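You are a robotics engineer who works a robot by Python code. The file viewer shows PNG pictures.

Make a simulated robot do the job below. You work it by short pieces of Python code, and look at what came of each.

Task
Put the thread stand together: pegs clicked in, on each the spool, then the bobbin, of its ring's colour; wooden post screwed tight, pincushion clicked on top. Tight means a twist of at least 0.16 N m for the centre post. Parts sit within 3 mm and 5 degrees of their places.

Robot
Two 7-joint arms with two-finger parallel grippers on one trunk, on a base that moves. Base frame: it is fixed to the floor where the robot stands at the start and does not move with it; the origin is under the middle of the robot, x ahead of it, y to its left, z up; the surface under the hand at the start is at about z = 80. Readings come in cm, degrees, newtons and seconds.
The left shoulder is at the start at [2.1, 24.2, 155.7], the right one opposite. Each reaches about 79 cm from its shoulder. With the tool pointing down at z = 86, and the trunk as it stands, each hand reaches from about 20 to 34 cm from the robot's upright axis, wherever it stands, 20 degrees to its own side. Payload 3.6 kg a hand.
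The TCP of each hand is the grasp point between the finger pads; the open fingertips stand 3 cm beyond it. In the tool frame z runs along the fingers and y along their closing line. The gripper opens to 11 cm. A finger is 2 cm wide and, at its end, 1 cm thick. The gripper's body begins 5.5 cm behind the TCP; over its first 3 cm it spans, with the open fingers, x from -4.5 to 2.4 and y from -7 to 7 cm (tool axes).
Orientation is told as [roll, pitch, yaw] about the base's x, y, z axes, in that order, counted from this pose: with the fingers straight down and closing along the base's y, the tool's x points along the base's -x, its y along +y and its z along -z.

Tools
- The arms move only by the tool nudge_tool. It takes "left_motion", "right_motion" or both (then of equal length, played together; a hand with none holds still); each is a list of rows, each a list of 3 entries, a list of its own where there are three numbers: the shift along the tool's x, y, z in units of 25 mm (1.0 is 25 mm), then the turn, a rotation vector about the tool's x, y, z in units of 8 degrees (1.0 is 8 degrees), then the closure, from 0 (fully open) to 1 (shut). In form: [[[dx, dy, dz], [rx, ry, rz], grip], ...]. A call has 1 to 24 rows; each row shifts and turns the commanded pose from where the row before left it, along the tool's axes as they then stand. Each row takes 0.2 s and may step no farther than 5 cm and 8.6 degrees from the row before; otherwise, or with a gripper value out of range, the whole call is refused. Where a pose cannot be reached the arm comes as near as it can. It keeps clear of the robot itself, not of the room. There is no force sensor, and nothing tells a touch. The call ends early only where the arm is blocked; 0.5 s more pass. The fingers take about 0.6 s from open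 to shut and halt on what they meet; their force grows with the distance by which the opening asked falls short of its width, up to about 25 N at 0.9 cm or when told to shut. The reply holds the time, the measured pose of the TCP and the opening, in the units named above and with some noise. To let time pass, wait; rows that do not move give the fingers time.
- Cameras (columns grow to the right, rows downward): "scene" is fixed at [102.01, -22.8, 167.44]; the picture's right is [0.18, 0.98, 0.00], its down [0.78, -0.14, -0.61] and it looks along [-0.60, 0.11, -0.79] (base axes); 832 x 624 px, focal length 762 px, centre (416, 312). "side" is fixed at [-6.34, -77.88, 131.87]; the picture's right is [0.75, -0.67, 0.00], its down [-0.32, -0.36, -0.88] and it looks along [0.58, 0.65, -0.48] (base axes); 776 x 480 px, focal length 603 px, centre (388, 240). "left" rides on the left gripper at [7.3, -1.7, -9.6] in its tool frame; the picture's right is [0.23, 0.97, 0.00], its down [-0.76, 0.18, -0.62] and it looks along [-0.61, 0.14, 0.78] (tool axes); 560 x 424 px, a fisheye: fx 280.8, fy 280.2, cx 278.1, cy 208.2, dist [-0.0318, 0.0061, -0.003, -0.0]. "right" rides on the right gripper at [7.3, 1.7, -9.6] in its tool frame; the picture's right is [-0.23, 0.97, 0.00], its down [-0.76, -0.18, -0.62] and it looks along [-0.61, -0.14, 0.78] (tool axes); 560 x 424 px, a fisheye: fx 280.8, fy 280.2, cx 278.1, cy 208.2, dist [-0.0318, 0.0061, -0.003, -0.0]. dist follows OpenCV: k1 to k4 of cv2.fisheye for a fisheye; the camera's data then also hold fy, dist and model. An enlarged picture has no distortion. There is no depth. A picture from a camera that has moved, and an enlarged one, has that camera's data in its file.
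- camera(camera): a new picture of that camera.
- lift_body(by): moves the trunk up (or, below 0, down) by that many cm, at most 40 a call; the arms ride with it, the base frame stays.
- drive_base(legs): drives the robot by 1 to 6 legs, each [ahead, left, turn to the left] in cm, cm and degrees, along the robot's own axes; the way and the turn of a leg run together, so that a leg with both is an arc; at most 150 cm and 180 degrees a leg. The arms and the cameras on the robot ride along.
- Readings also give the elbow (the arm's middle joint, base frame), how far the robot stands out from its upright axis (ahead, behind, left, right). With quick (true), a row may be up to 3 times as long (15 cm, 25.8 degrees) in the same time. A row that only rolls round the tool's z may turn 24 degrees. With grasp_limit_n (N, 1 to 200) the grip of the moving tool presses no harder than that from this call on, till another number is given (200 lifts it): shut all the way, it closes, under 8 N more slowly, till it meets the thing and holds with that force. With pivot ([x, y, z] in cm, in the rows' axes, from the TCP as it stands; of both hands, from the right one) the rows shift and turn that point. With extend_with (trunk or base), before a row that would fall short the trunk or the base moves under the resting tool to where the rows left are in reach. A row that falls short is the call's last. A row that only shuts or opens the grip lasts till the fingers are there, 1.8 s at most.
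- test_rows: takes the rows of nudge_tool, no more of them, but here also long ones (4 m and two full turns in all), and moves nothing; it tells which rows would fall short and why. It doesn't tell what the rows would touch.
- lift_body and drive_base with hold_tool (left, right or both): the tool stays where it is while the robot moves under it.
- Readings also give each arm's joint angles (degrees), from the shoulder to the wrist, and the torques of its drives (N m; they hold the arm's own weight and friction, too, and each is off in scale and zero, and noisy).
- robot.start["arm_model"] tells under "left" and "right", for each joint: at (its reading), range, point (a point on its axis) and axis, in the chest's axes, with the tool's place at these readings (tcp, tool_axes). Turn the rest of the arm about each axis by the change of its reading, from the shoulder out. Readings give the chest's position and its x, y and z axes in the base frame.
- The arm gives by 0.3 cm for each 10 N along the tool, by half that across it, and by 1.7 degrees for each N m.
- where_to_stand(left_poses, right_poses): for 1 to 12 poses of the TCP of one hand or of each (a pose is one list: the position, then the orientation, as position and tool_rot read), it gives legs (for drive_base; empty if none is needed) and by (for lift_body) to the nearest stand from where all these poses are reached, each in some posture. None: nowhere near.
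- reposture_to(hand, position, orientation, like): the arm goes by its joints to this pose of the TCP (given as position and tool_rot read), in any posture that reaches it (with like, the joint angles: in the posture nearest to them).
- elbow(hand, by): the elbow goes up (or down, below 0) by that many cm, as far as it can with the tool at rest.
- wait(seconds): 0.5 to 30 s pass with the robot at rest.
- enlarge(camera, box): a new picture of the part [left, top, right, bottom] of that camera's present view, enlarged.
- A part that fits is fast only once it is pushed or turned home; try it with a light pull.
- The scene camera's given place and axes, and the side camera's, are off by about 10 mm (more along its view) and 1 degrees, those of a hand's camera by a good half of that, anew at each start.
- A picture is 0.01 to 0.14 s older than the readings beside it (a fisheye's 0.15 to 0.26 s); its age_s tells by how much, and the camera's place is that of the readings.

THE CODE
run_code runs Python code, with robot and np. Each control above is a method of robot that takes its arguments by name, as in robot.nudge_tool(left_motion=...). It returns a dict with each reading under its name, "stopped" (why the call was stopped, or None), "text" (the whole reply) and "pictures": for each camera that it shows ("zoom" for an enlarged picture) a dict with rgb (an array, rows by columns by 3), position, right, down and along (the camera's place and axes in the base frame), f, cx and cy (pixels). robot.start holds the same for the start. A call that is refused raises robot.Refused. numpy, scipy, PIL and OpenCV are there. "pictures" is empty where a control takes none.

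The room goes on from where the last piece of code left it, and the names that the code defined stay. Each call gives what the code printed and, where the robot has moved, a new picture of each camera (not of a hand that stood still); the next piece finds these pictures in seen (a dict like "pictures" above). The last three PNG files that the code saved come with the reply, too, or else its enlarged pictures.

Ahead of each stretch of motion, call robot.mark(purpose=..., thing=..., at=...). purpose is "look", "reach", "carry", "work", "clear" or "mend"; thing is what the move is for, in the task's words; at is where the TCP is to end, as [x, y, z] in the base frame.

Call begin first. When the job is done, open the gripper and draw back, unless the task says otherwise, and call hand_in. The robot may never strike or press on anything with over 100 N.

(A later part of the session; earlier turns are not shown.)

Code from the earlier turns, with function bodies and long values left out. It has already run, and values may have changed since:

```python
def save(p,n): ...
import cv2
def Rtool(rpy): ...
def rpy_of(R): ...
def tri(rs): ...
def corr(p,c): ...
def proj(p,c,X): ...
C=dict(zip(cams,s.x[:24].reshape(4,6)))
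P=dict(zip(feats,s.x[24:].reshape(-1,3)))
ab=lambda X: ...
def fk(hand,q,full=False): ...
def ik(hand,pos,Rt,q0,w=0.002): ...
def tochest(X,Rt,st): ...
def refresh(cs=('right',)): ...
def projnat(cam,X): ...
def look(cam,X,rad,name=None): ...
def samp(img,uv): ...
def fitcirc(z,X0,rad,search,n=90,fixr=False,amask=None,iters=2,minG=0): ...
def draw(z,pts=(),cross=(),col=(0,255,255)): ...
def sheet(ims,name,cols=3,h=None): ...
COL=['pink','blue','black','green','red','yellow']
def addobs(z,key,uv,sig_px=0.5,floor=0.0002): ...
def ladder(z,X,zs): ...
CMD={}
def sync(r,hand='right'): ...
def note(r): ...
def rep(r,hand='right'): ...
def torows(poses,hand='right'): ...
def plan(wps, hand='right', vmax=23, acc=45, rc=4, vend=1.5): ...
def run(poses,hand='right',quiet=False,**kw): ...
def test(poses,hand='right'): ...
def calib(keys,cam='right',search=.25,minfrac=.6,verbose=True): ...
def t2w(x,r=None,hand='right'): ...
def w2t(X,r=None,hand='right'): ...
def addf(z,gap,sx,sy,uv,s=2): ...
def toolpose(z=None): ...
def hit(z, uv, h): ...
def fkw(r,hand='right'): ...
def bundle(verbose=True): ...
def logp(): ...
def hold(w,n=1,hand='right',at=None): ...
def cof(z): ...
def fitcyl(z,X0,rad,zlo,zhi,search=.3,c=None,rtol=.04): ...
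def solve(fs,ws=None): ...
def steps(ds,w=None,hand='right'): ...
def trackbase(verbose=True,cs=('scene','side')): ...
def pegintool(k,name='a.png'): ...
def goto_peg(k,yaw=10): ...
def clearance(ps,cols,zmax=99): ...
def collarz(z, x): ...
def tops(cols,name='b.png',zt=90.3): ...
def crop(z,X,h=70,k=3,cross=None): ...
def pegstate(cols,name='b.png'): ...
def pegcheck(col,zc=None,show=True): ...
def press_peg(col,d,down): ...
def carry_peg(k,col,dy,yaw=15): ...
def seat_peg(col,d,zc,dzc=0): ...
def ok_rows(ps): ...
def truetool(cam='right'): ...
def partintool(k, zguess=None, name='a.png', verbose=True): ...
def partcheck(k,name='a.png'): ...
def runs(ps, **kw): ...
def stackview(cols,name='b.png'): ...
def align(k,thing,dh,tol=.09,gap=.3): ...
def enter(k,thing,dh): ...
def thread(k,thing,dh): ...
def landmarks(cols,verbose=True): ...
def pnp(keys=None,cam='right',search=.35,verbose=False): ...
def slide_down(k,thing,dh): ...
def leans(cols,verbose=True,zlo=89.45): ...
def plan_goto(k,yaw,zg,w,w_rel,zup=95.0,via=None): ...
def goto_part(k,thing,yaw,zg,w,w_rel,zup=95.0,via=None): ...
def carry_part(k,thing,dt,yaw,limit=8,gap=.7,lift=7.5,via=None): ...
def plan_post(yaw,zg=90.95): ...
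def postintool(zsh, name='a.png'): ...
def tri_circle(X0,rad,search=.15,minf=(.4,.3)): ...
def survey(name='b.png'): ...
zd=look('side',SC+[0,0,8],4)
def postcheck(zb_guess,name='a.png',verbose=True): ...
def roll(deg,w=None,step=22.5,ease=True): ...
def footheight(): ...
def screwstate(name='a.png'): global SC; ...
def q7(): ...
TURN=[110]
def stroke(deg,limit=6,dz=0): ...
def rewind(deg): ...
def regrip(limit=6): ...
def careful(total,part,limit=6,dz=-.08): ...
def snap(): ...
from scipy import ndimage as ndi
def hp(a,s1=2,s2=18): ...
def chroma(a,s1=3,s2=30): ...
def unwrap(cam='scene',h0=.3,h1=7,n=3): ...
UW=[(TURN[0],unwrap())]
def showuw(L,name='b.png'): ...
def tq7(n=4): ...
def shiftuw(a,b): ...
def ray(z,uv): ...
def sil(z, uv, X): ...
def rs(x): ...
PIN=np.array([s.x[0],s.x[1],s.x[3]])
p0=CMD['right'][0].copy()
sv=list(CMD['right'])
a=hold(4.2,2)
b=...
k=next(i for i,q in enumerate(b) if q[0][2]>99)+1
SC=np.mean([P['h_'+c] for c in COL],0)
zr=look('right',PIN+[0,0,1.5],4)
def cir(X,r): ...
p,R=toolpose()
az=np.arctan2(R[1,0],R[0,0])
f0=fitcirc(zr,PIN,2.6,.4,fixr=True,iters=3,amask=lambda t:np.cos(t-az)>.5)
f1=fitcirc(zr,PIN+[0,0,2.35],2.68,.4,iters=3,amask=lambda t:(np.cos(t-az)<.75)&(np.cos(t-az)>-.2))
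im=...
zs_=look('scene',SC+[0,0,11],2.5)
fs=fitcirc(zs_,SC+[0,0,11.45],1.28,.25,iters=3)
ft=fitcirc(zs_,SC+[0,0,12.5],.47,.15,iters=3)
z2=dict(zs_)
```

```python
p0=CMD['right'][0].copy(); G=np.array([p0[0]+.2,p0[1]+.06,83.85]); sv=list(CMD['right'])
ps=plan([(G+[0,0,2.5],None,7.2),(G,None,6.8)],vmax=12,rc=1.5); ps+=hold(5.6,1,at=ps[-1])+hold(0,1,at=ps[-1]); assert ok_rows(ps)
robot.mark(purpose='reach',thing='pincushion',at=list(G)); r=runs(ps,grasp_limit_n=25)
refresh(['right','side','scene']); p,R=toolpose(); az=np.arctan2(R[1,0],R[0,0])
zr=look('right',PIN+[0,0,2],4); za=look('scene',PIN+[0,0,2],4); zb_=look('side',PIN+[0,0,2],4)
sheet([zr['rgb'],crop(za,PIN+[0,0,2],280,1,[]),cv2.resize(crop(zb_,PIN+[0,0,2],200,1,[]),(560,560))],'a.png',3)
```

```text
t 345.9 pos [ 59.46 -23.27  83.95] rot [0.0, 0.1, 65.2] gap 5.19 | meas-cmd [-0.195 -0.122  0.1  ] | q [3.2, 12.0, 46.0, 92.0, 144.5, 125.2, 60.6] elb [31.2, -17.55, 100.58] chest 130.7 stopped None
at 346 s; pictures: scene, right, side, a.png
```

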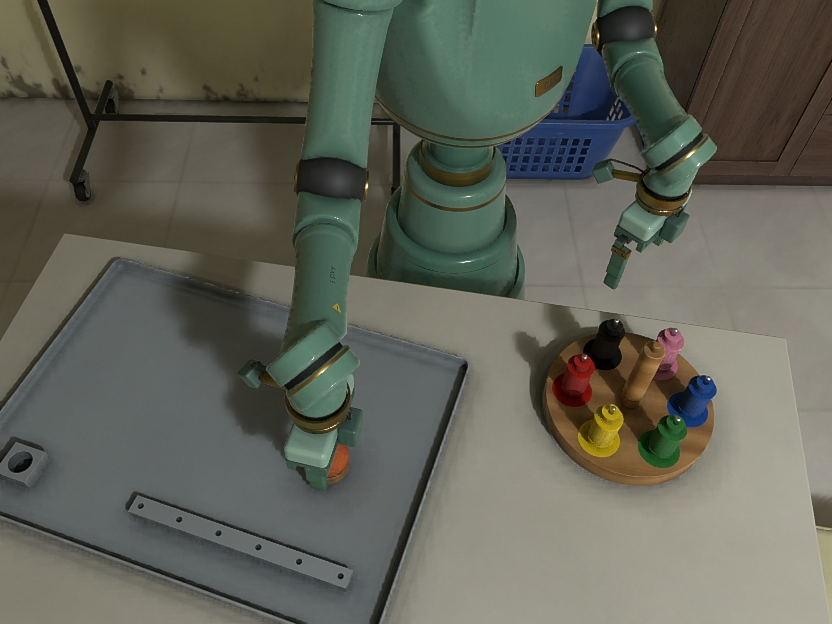

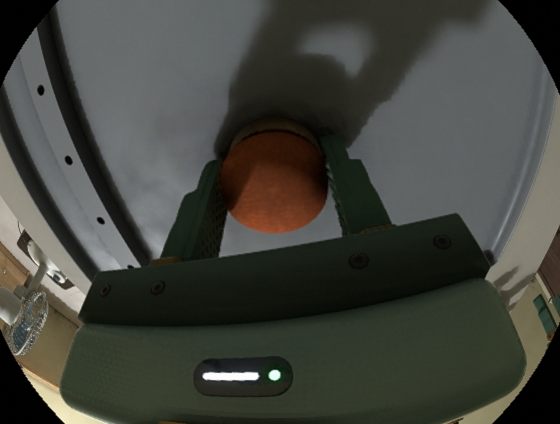

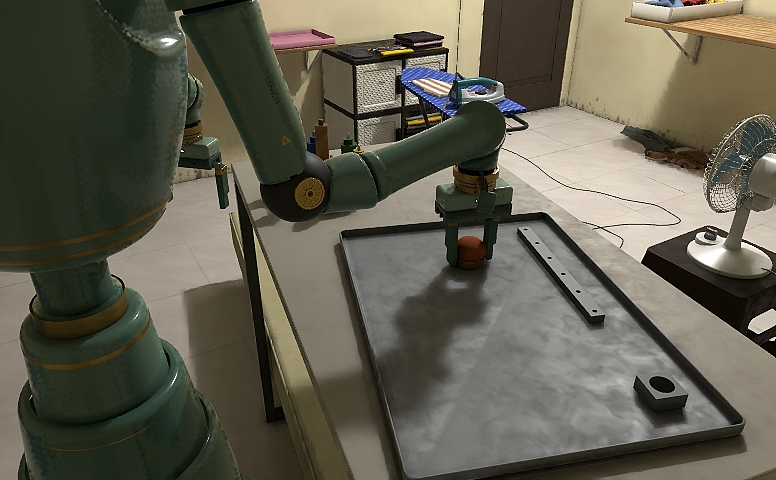

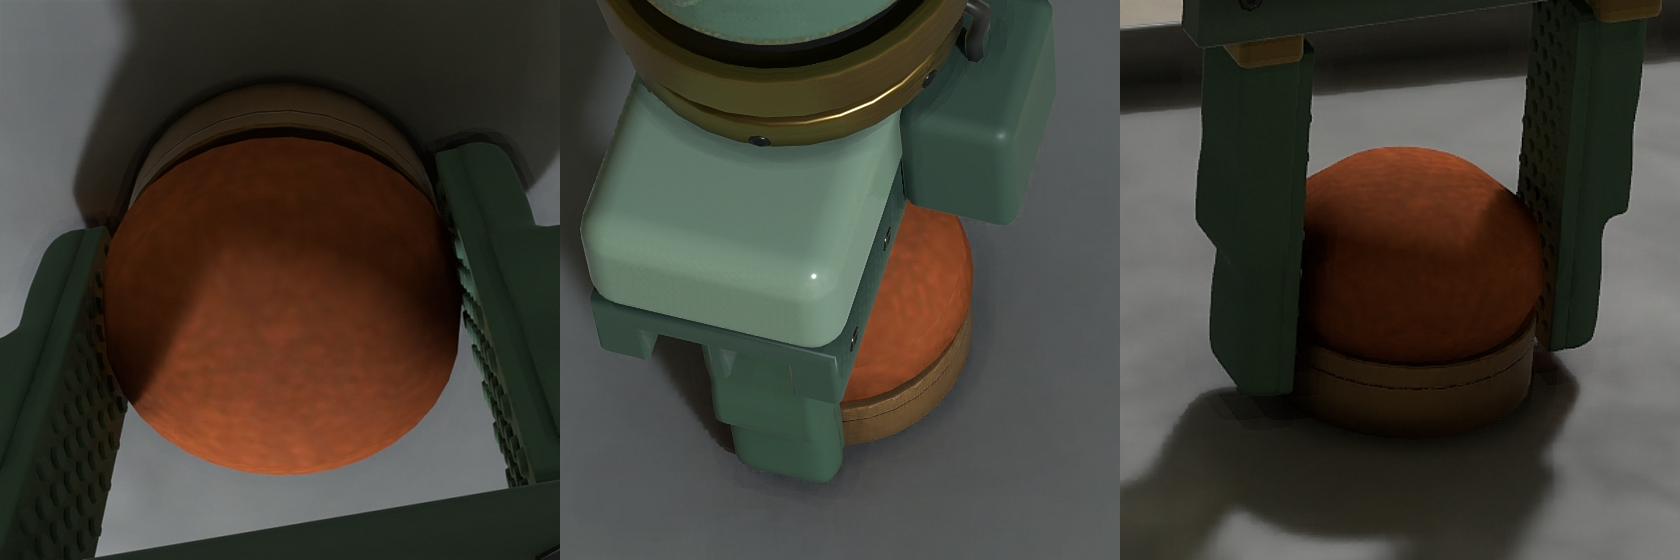

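```python
def pinintool(depth=3.54,name=None):
    p,R=toolpose(); az=np.arctan2(R[1,0],R[0,0]); X0=p+R@[0,0,depth]; z=look('right',X0+[0,0,1.8],4); best=None
    for off in ([0,0],[.2,0],[-.2,0],[0,.2],[0,-.2]):
        try: f=fitcirc(z,X0+[*off,0],2.6,.15,fixr=True,iters=3,n=180,amask=lambda t:np.cos(t-az)>.55)
        except Exception: f=None
        if f and (best is None or f['frac']>best['frac']): best=f
    f=best; return (f['X']-p)@R,f,z
t0,f,z=pinintool(); print('pincushion in tool',t0,f['frac']); save(draw(z,f['pts']),'b.png'); IMG0=z['rgb'].copy()
Rf=Rtool([0,0,135]); T=np.array([SC[0],SC[1],0])-Rf@[t0[0],t0[1],0]+[.02,-.05,0]; T[2]=99.9
p0=CMD['right'][0].copy()
ps=plan([([p0[0],p0[1],95],None,0),([T[0],T[1]-10,103],122,0),([T[0],T[1],103],135,0),(T,135,0)],rc=[7,5,2.5],vmax=21)
for q in ps: print(q[0].round(2),np.round(rpy_of(q[1]),1)[2])
assert ok_rows(ps)
robot.mark(purpose='carry',thing='pincushion',at=[T[0],T[1],97.8]); r=runs(ps)
refresh(['right','side','scene']); t1,f,zr=pinintool(); print('pincushion in tool',t1,f['frac'])
zs_=look('scene',SC+[0,0,13],4); zd=look('side',SC+[0,0,13],4)
sheet([draw(zr,f['pts']),crop(zs_,SC+[0,0,13],280,1,[]),cv2.resize(crop(zd,SC+[0,0,13],200,1,[]),(560,560))],'a.png',3)
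```

```text
pincushion in tool [-0.174 -0.015  3.54 ] 0.28888888888888886
[ 59.65 -23.15  85.23] 65.0
[ 59.65 -23.14  88.21] 65.0
[ 59.64 -22.4   92.07] 65.0
[ 59.6  -20.19  95.  ] 66.7
[ 59.56 -18.33  96.15] 73.6
[ 59.5  -15.25  97.17] 80.5
[ 59.44 -11.72  98.14] 87.4
[59.37 -8.19 99.11] 94.3
[ 59.3   -4.66 100.07] 101.1
[ 59.23  -1.13 101.04] 108.0
[ 59.17   2.27 101.96] 114.9
[ 59.13   4.77 102.47] 122.0
[ 59.1    8.71 102.93] 125.7
[ 59.1   12.63 103.  ] 130.6
[ 59.1   15.24 102.5 ] 135.0
[ 59.1   16.   100.75] 135.0
[59.1 16.  99.9] 135.0
t 350.0 pos [58.91 16.1  99.84] rot [-0.2, 0.2, 135.1] gap 5.19 | meas-cmd [-0.185  0.096 -0.06 ] | q [41.5, 21.1, -30.7, 92.9, 152.7, 153.7, 47.6] elb [46.69, -8.46, 109.09] chest 130.7 stopped None
pincushion in tool [-0.169 -0.002  3.539] 0.3
at 350 s; pictures: scene, right, side, b.png, a.png
```

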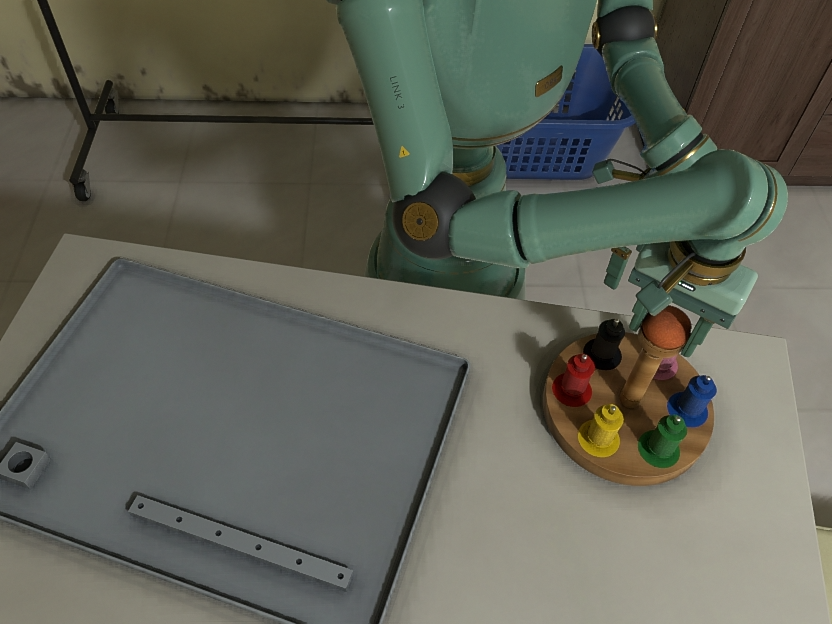

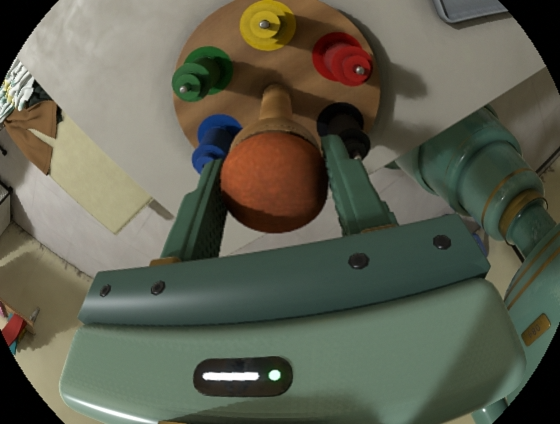

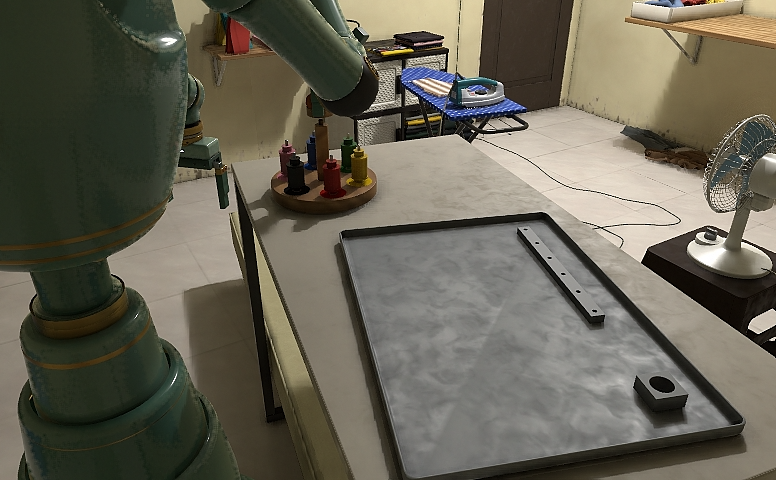

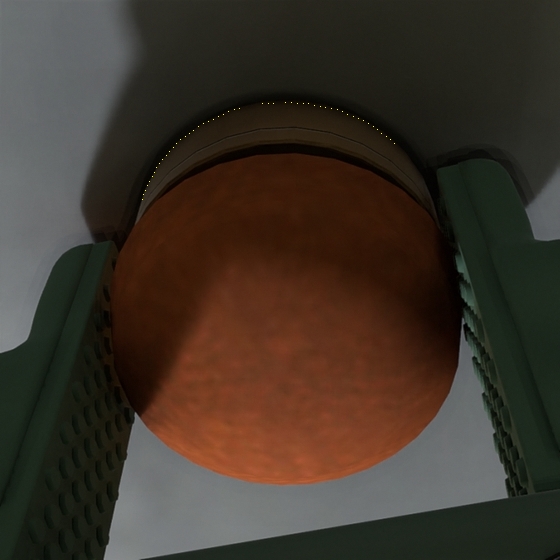

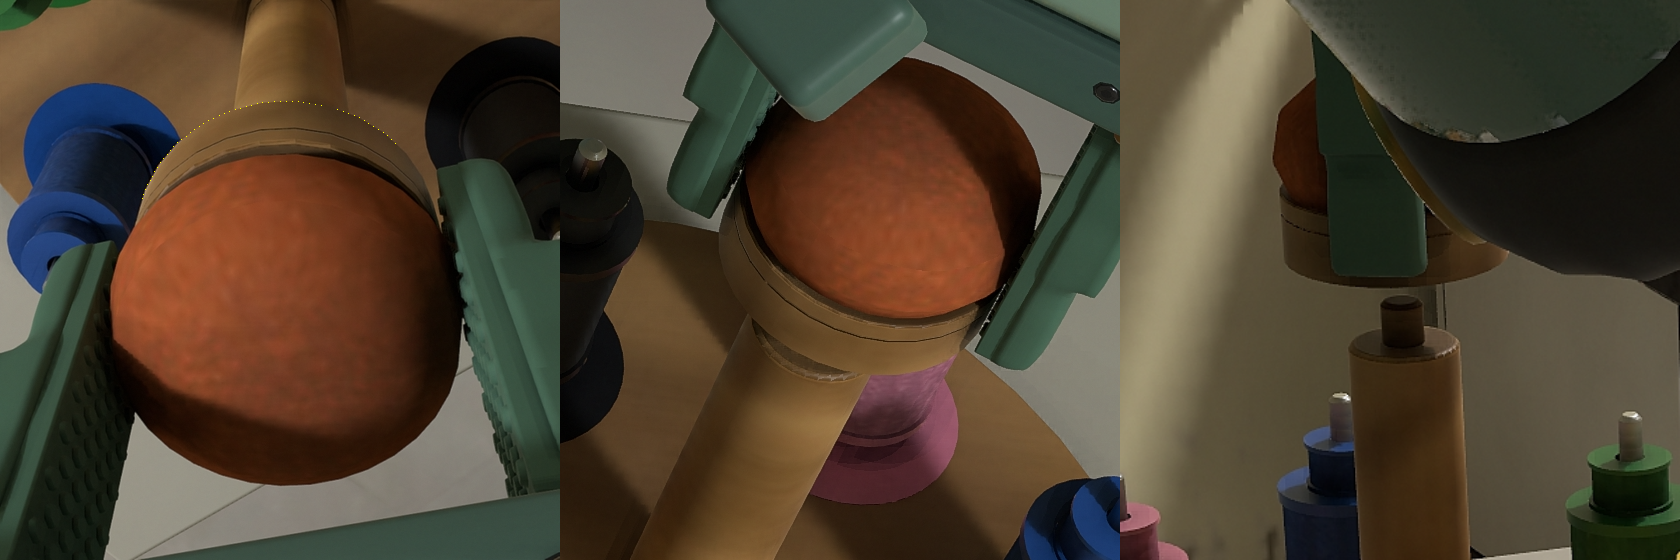

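```python
def pincheck(hb,name='a.png'):
    # hb: guess of the height of the pincushion's underside above the base top
    refresh(['right','side','scene']); obs=pnp(); p,R=truetool(); t,f,zr=pinintool(); Xh=p+R@t
    zs_=look('scene',SC+[0,0,hb],3.5); zd=look('side',SC+[0,0,hb-1],3.5); out={}
    def bestfit(z,X0,rad,am,s=.15):
        best=None
        for off in ([0,0],[.15,0],[-.15,0],[0,.15],[0,-.15]):
            try: f=fitcirc(z,X0+[*off,0],rad,s,fixr=True,iters=3,n=180,amask=am)
            except Exception: f=None
            if f and (best is None or f['frac']>best['frac']): best=f
        return best
    fs=bestfit(zs_,np.array([*Xh[:2],SC[2]+hb]),2.6,lambda t:np.cos(t-np.radians(-45))>.15)
    fd=bestfit(zd,np.array([*Xh[:2],SC[2]+hb]),2.6,lambda t:np.cos(t-np.radians(-125))>-.02)
    rr=[]
    for z,f_ in((zs_,fs),(zd,fd)): o,_=corr(z,cof(z)); d=f_['X']-o; rr.append((o,d/np.linalg.norm(d)))
    Xf=tri(rr)
    cs=fitcyl(zs_,SC,1.3,SC[2]+7.5,SC[2]+min(10.5,hb-2.6),search=.25,rtol=.015); cd=fitcyl(zd,SC,1.3,SC[2]+9.3,SC[2]+min(11.2,hb-1),search=.25,rtol=.015); xp,_=solve([cs,cd])
    print('post top - SC',xp-SC[:2],'| pincushion by hand cam',Xh-SC,'tilt',rpy_of(R),'marks',len(obs),'| by fixed cams',Xf-SC,round(fs['frac'],2),round(fd['frac'],2),'in tool',t)
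    ims=[draw(zr,f['pts'])]
    for z,f_,c_,hh in((zs_,fs,cs,280),(zd,fd,cd,187)):
        z2=dict(z); z2['rgb']=draw(z,list(f_['pts'])+c_['pts']); ims.append(cv2.resize(crop(z2,SC+[0,0,hb-.5],hh,1,[]),(560,560),interpolation=cv2.INTER_CUBIC))
    sheet(ims,name,3); return Xh-SC,Xf-SC,xp-SC[:2]
res=pincheck(13.55)
```

```text
post top - SC [0.009 0.012] | pincushion by hand cam [ 0.007  0.094 13.72 ] tilt [  0.001   0.282 135.053] marks 9 | by fixed cams [ 0.005  0.111 13.592] 0.42 0.36 in tool [-0.17  -0.002  3.539]
at 350 s; pictures: a.png
```

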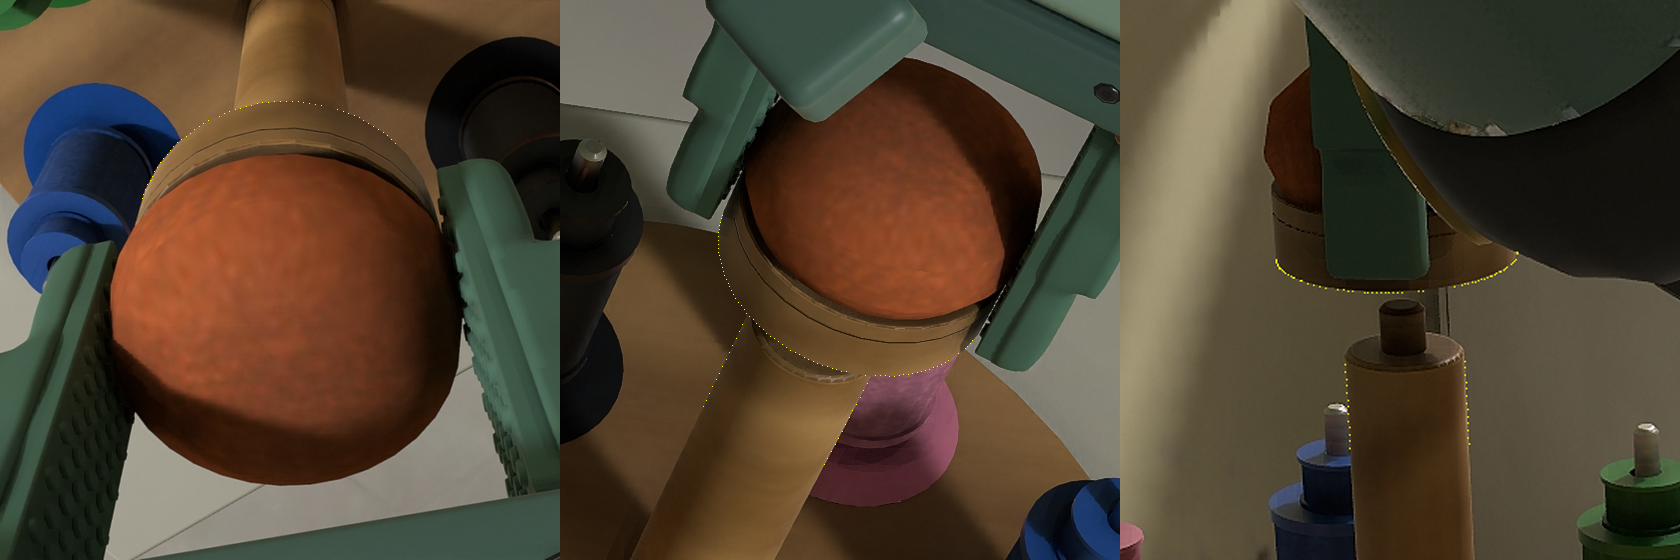

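```python
ps=steps([[0,-.05,-.5],[0,-.02,-.35]]); robot.mark(purpose='carry',thing='pincushion',at=[ps[-1][0][0],ps[-1][0][1],97.8]); r=runs(ps); print(r['right_joint torques']); res=pincheck(12.75)
```

```text
t 351.1 pos [58.74 15.96 99.07] rot [-0.2, 0.2, 135.1] gap 5.19 | meas-cmd [-0.355  0.026  0.02 ] | q [40.1, 20.5, -29.7, 92.6, 152.3, 152.2, 47.7] elb [46.27, -8.35, 108.23] chest 130.7 stopped None
[16.18, 2.09, 4.23, 4.18, 0.01, -0.03, -0.06]
post top - SC [0.009 0.012] | pincushion by hand cam [-0.062 -0.09  12.839] tilt [ -0.001   0.289 135.025] marks 9 | by fixed cams [-0.079 -0.046 12.727] 0.37 0.31 in tool [-0.169 -0.001  3.54 ]
at 351 s; pictures: scene, right, side, a.png
```

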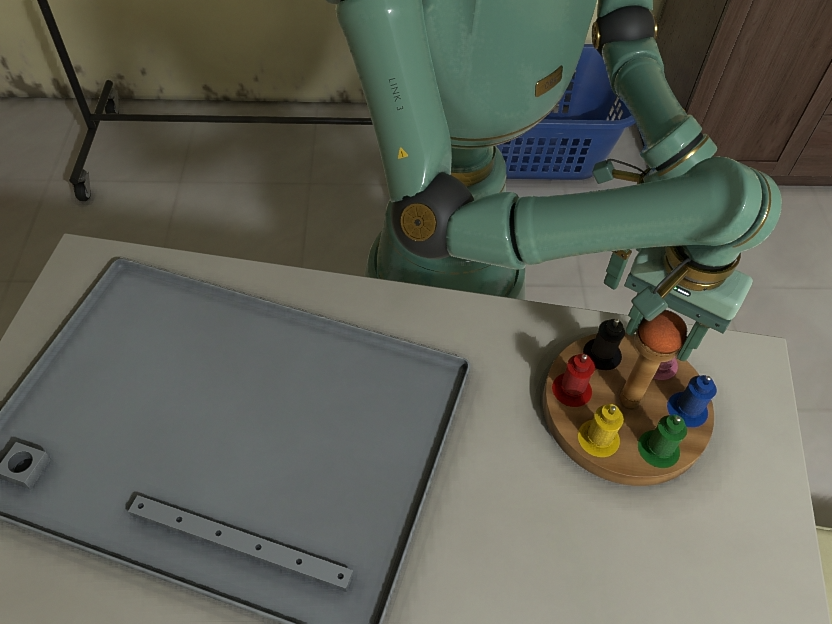

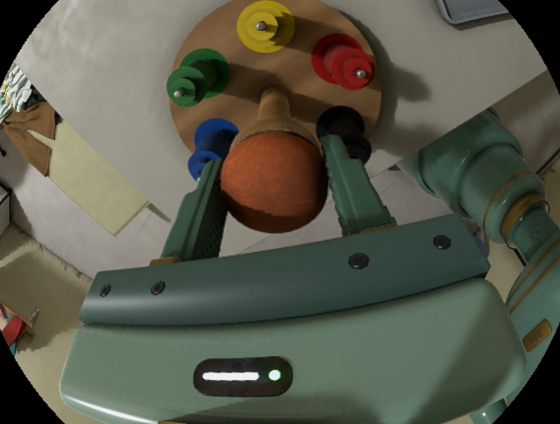

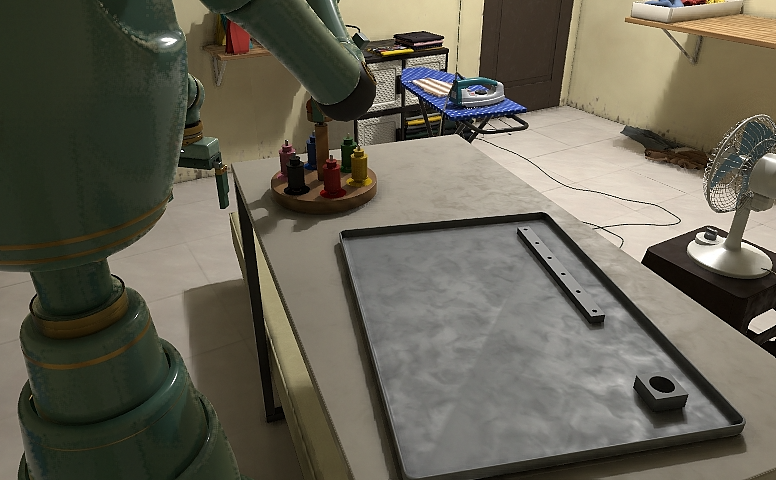

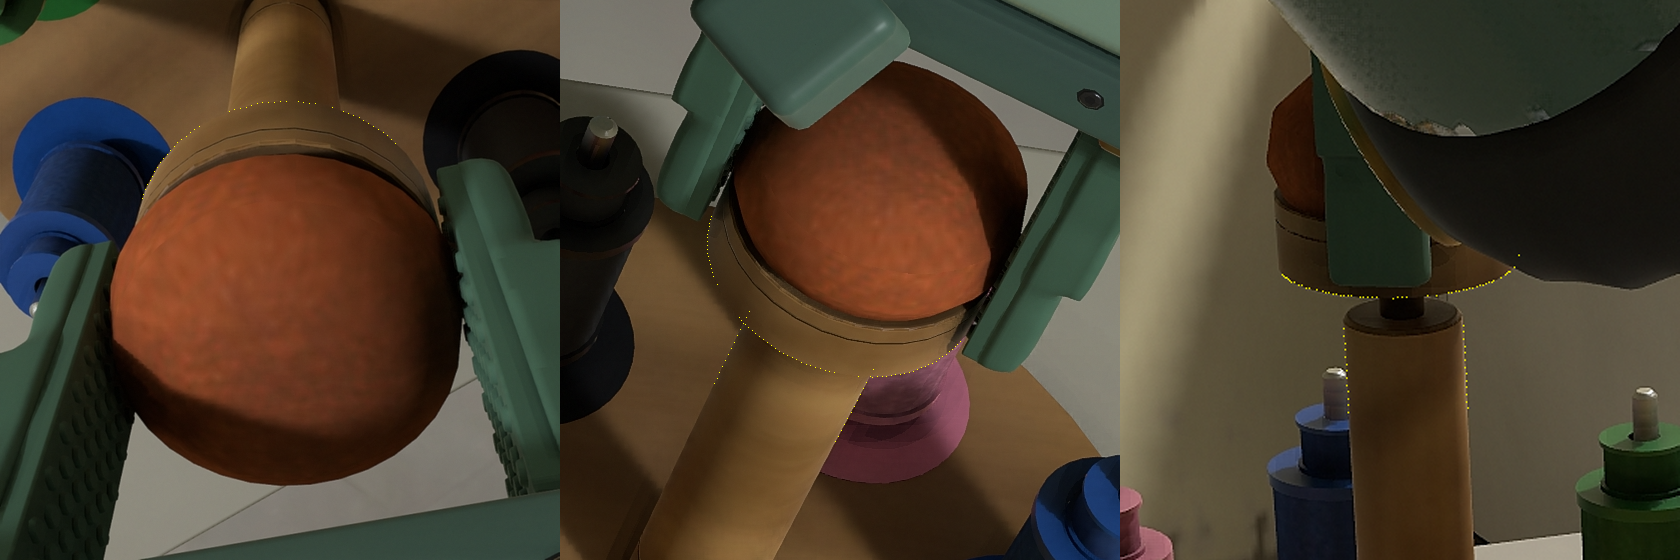

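```python
ps=steps([[.06,.055,-.05],[0,0,-.25],[0,0,-.32]]); robot.mark(purpose='carry',thing='pincushion',at=[ps[-1][0][0],ps[-1][0][1],97.8]); r=runs(ps); print(r['right_joint torques']); res=pincheck(12.12)
```

```text
t 352.4 pos [58.79 15.96 98.4 ] rot [-0.2, 0.1, 135.1] gap 5.19 | meas-cmd [-0.365 -0.029 -0.03 ] | q [39.0, 19.7, -28.7, 92.1, 151.9, 150.7, 47.7] elb [45.78, -8.32, 107.79] chest 130.7 stopped None
[15.16, 2.36, 4.1, 3.96, -0.05, 0.07, -0.07]
post top - SC [0.006 0.008] | pincushion by hand cam [-0.036 -0.081 12.088] tilt [ -0.033   0.279 135.012] marks 9 | by fixed cams [-0.049 -0.057 12.012] 0.43 0.32 in tool [-0.169 -0.001  3.54 ]
at 352 s; pictures: scene, right, side, a.png
```

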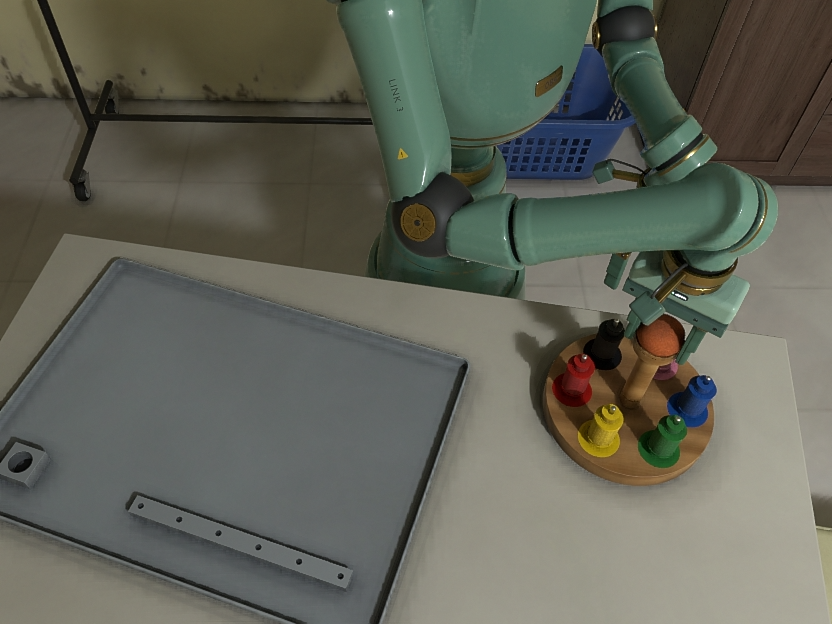

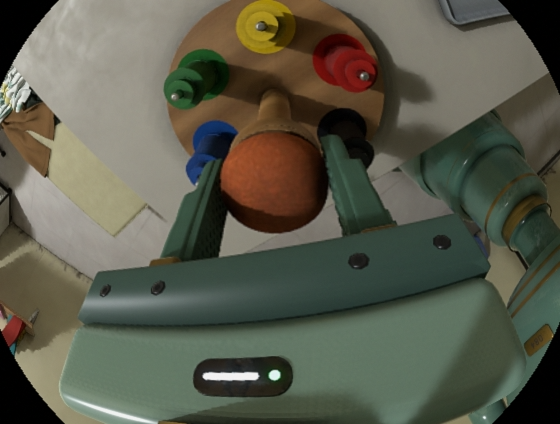

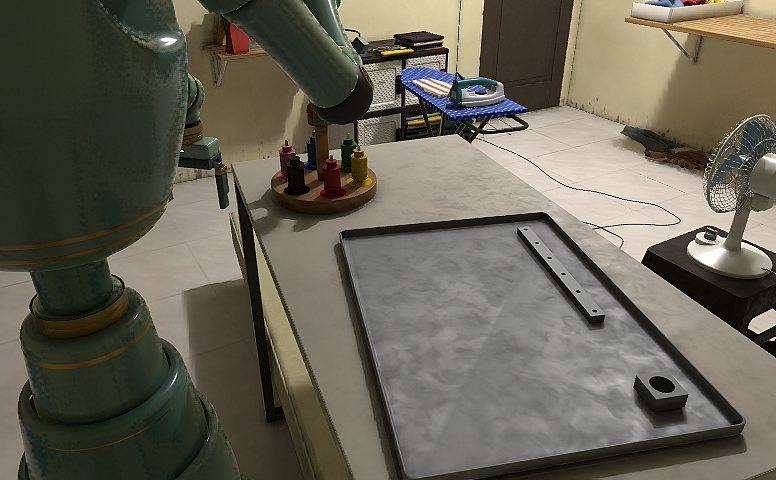

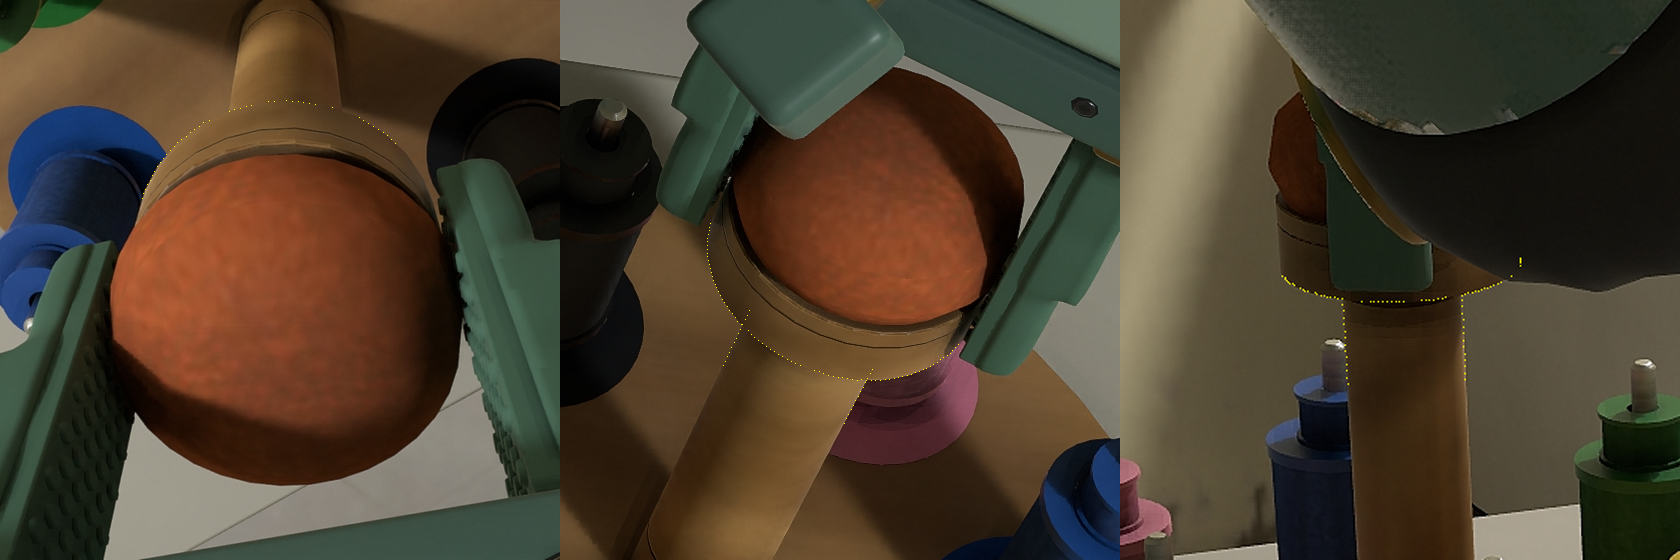

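```python
ps=steps([[.03,.04,-.25],[0,0,-.27],[0,0,-.25],[0,0,-.23],[0,0,-.2]]); robot.mark(purpose='work',thing='pincushion',at=[ps[-1][0][0],ps[-1][0][1],97.85]); r=runs(ps); print(r['right_joint torques']); res=pincheck(11.55)
```

```text
t 354.1 pos [58.89 16.1  97.86] rot [0.0, -0.1, 135.0] gap 5.19 | meas-cmd [-0.295  0.071  0.63 ] | q [38.5, 18.9, -27.8, 91.0, 151.7, 149.5, 47.4] elb [45.54, -8.17, 107.65] chest 130.85 stopped None
[9.02, 4.26, 2.39, 0.87, -0.47, -0.31, -0.15]
post top - SC [0.016 0.006] | pincushion by hand cam [ 0.012 -0.024 11.644] tilt [ -0.      0.129 135.013] marks 9 | by fixed cams [ 0.009  0.013 11.53 ] 0.42 0.32 in tool [-0.168  0.002  3.54 ]
at 354 s; pictures: scene, right, side, a.png
```

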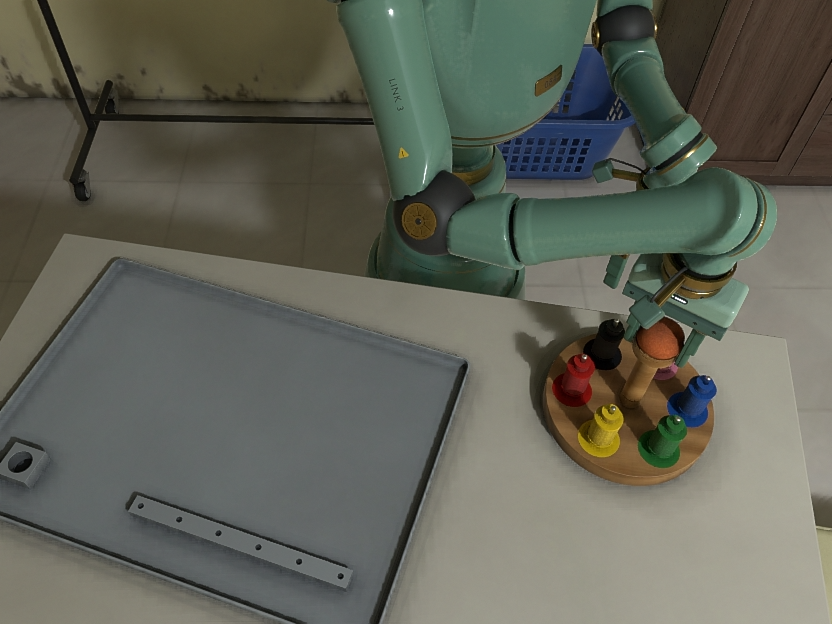

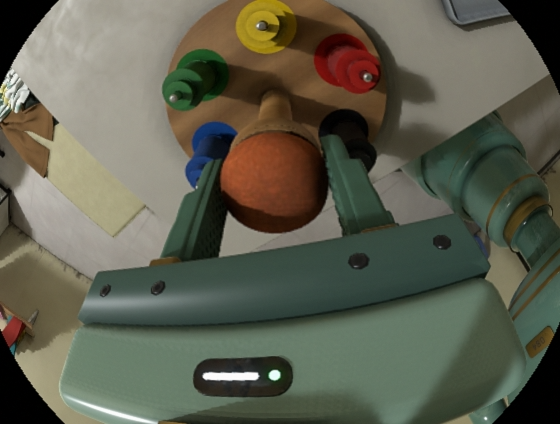

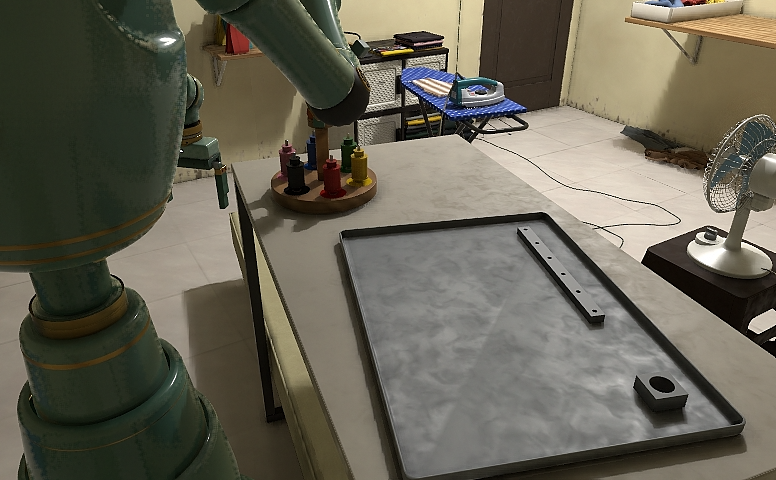

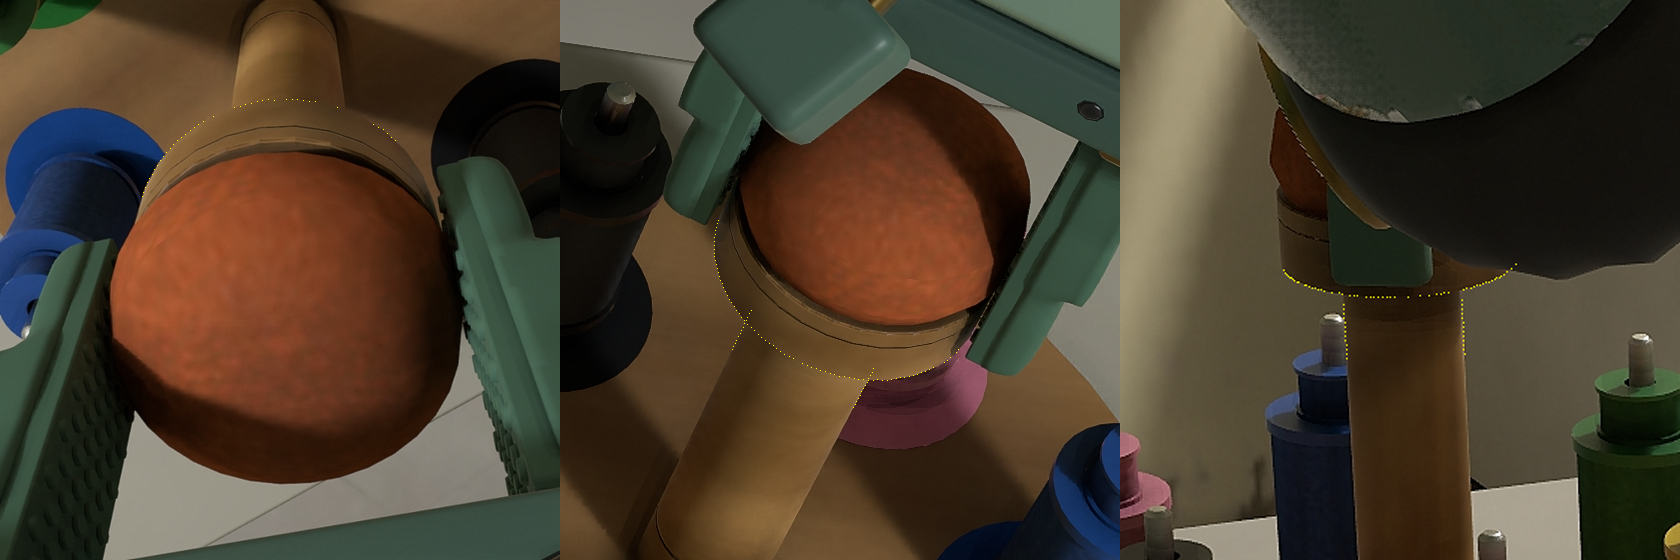

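```python
ps=steps([[0,0,.3],[0,0,.25],[0,0,0],[0,0,.3],[0,0,.35]]); robot.mark(purpose='work',thing='pincushion',at=list(ps[-1][0])); r=runs(ps,grasp_limit_n=2); print(r['right_joint torques']); res=pincheck(11.55); trackbase()
```

```text
t 355.8 pos [59.02 15.93 98.11] rot [0.1, -0.1, 135.0] gap 5.3 | meas-cmd [-0.165 -0.099 -0.32 ] | q [38.8, 19.4, -28.2, 91.7, 151.6, 150.7, 47.1] elb [45.65, -8.08, 107.96] chest 130.93 stopped None
[18.38, 1.11, 4.52, 5.59, 0.2, 0.4, -0.03]
post top - SC [ 0.093 -0.059] | pincushion by hand cam [ 0.047 -0.104 11.915] tilt [  0.317  -0.065 135.659] marks 9 | by fixed cams [ 0.068 -0.048 11.539] 0.44 0.28 in tool [-0.134  0.027  3.54 ]
base shift [ 0.216 -0.177  0.289] n 11 maxres 0.022
at 356 s; pictures: scene, right, side, a.png
```

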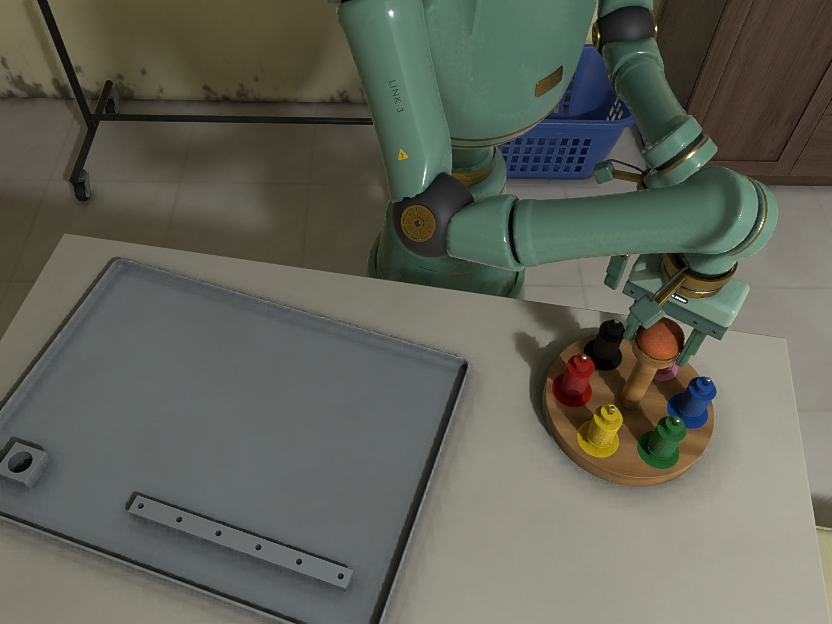

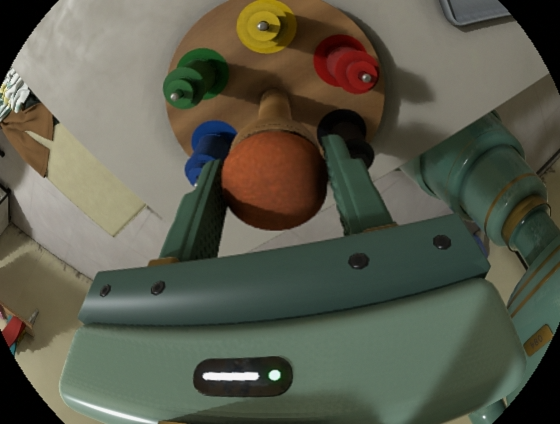

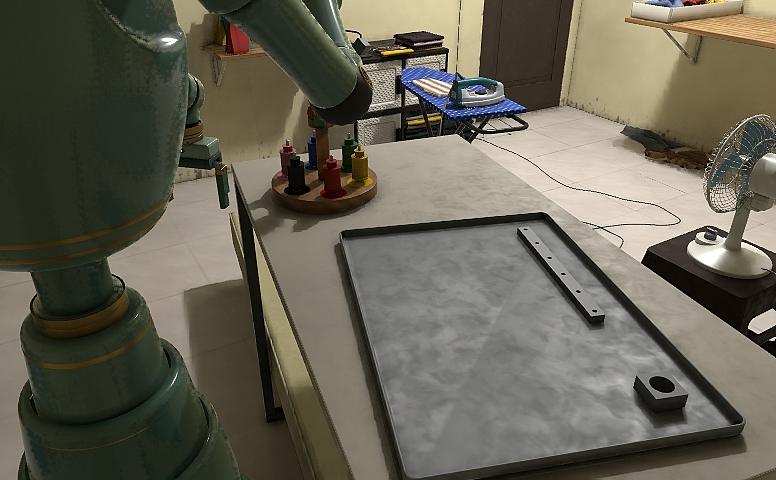

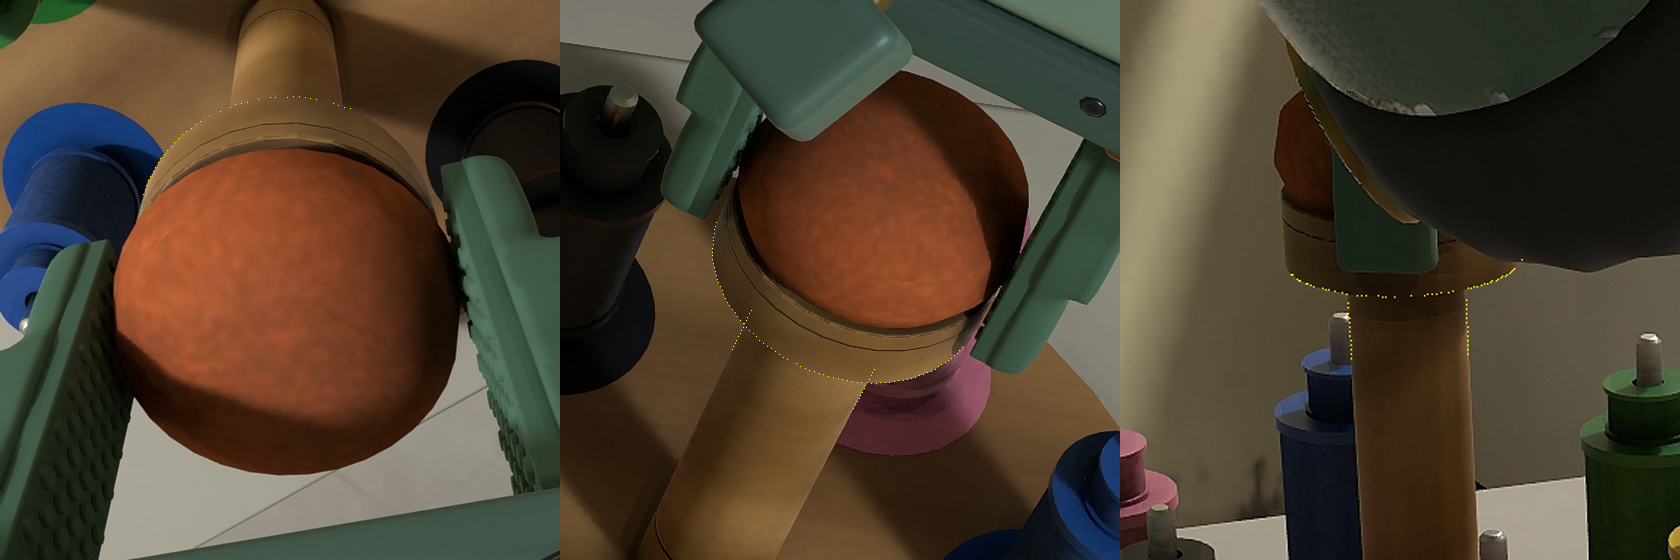

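```python
SC=np.mean([P['h_'+c] for c in COL],0); UW.append((TURN[0],unwrap(n=4))); showuw(UW[1:])
def fineshift(A,B,rows,cols,s1=1.0,s2=8,rng=10):
    A=hp(A,s1,s2); B=hp(B,s1,s2); best=None; r0,r1=rows; c0,c1=cols; x=A[r0:r1,c0:c1]; x=x-x.mean(1,keepdims=True); x=x-x.mean(0)
    for dy in np.arange(-2,2.1,.5):
        for dx in np.arange(-rng,rng+.1,.25):
            y=ndi.shift(B[r0-6:r1+6,c0-14:c1+14],(-dy,-dx),order=1)[6:-6,14:-14]; y=y-y.mean(1,keepdims=True); y=y-y.mean(0)
            c=(x*y).sum()/np.sqrt((x*x).sum()*(y*y).sum())
            if best is None or c>best[0]: best=(c,dx*.5,dy*.02)
    return np.round(best,2)
for i,j in((1,2),(2,3),(1,3),(3,4),(2,4),(1,4)):
    print(i,j,[fineshift(UW[i][1],UW[j][1],rw,(110,240)) for rw in((280,322),(170,250),(90,170),(20,90))])
```

```text
1 2 [array([ 0.75, -0.12, -0.01]), array([ 0.88, -0.12,  0.  ]), array([ 0.79, -0.12,  0.  ]), array([ 0.78, -0.62,  0.  ])]
2 3 [array([0.77, 0.25, 0.01]), array([ 0.85, -0.12,  0.  ]), array([ 0.7 , -0.12,  0.01]), array([ 0.59, -0.38,  0.01])]
1 3 [array([0.69, 0.12, 0.  ]), array([ 0.8 , -0.12,  0.  ]), array([ 0.62, -0.12,  0.  ]), array([ 0.53, -5.  ,  0.01])]
3 4 [array([0.37, 1.75, 0.01]), array([0.43, 1.25, 0.02]), array([ 0.16,  0.62, -0.01]), array([ 0.57, -0.25, -0.03])]
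2 4 [array([0.38, 1.75, 0.01]), array([0.4 , 1.12, 0.03]), array([ 0.15, -5.  , -0.03]), array([ 0.54, -5.  , -0.01])]
1 4 [array([ 0.31,  1.75, -0.01]), array([ 0.33, -4.88,  0.03]), array([ 0.11, -5.  , -0.01]), array([ 0.47, -5.  , -0.01])]
at 356 s; pictures: b.png
```

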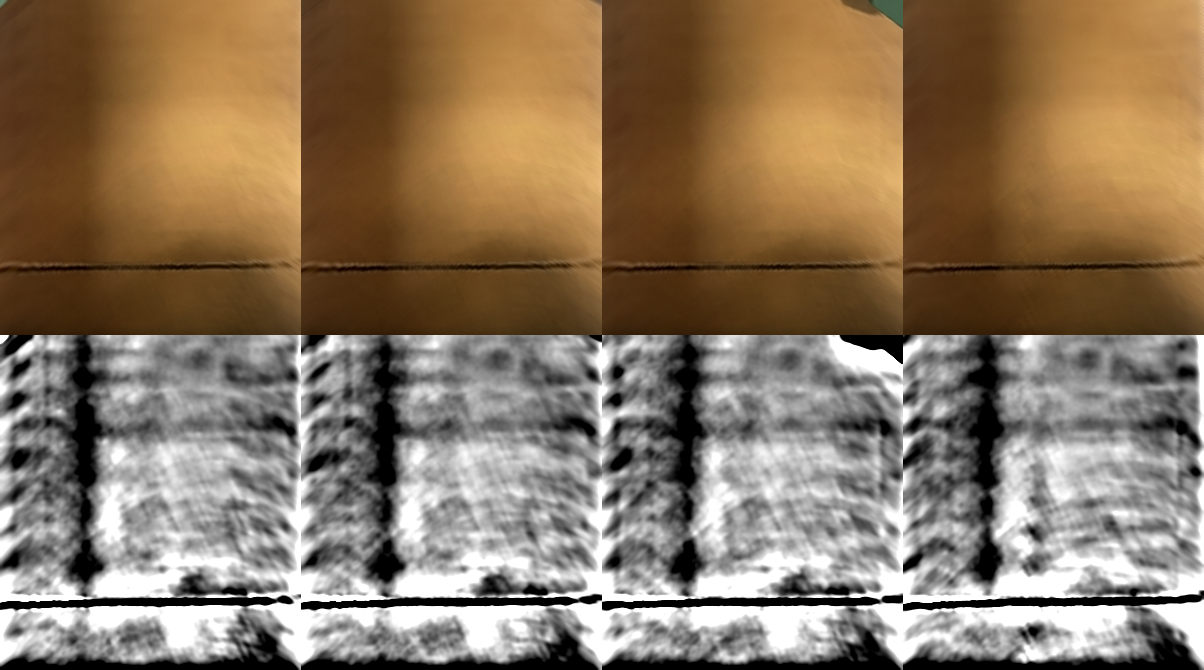

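```python
p0=CMD['right'][0].copy(); sv=list(CMD['right'])
op=hold(7.0,2); CMD['right']=list(op[-1])
ps=plan([([p0[0],p0[1],109],None,9),([52,-1,113],110,11)],rc=[5],vmax=21); CMD['right']=sv
for q in ps: print(q[0].round(2),np.round(rpy_of(q[1]),1)[2],round(q[2],1))
assert ok_rows(op+ps)
robot.mark(purpose='clear',thing='pincushion',at=list(ps[-1][0])); r=runs(op+ps,grasp_limit_n=200)
refresh(['right','side','scene']); trackbase(); SC=np.mean([P['h_'+c] for c in COL],0)
zs_=look('scene',SC+[0,0,5],13); zd=look('side',SC+[0,0,7],12); save(zs_['rgb'],'a.png'); save(zd['rgb'],'b.png')
```

```text
[59.19 16.03 99.93] 135.0 7.3
[ 59.19  16.03 103.21] 135.0 7.9
[ 58.9   15.36 107.27] 135.0 8.7
[ 57.75  12.62 109.71] 130.2 9.4
[ 56.17   8.88 110.68] 124.5 9.8
[ 54.58   5.12 111.56] 119.0 10.3
[ 53.25   1.96 112.3 ] 114.3 10.7
[ 52.39  -0.07 112.78] 111.4 10.9
[ 52.  -1. 113.] 110.0 11.0
right hand would fall short: row 6, 7, 8, 9, 10, 11 (row 6: joint 5, 6 at its end (1 is at the shoulder); short by 2.9 cm and 3.0 degrees; another posture of the arm reaches the last pose; with extend_with the robot looks for a place from which the rows are in reach)
Traceback (most recent call last):
  File "code106", line 5, in <module>
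    assert ok_rows(op+ps)
           ~~~~~~~^^^^^^^
AssertionError
at 356 s; pictures: scene, side
```

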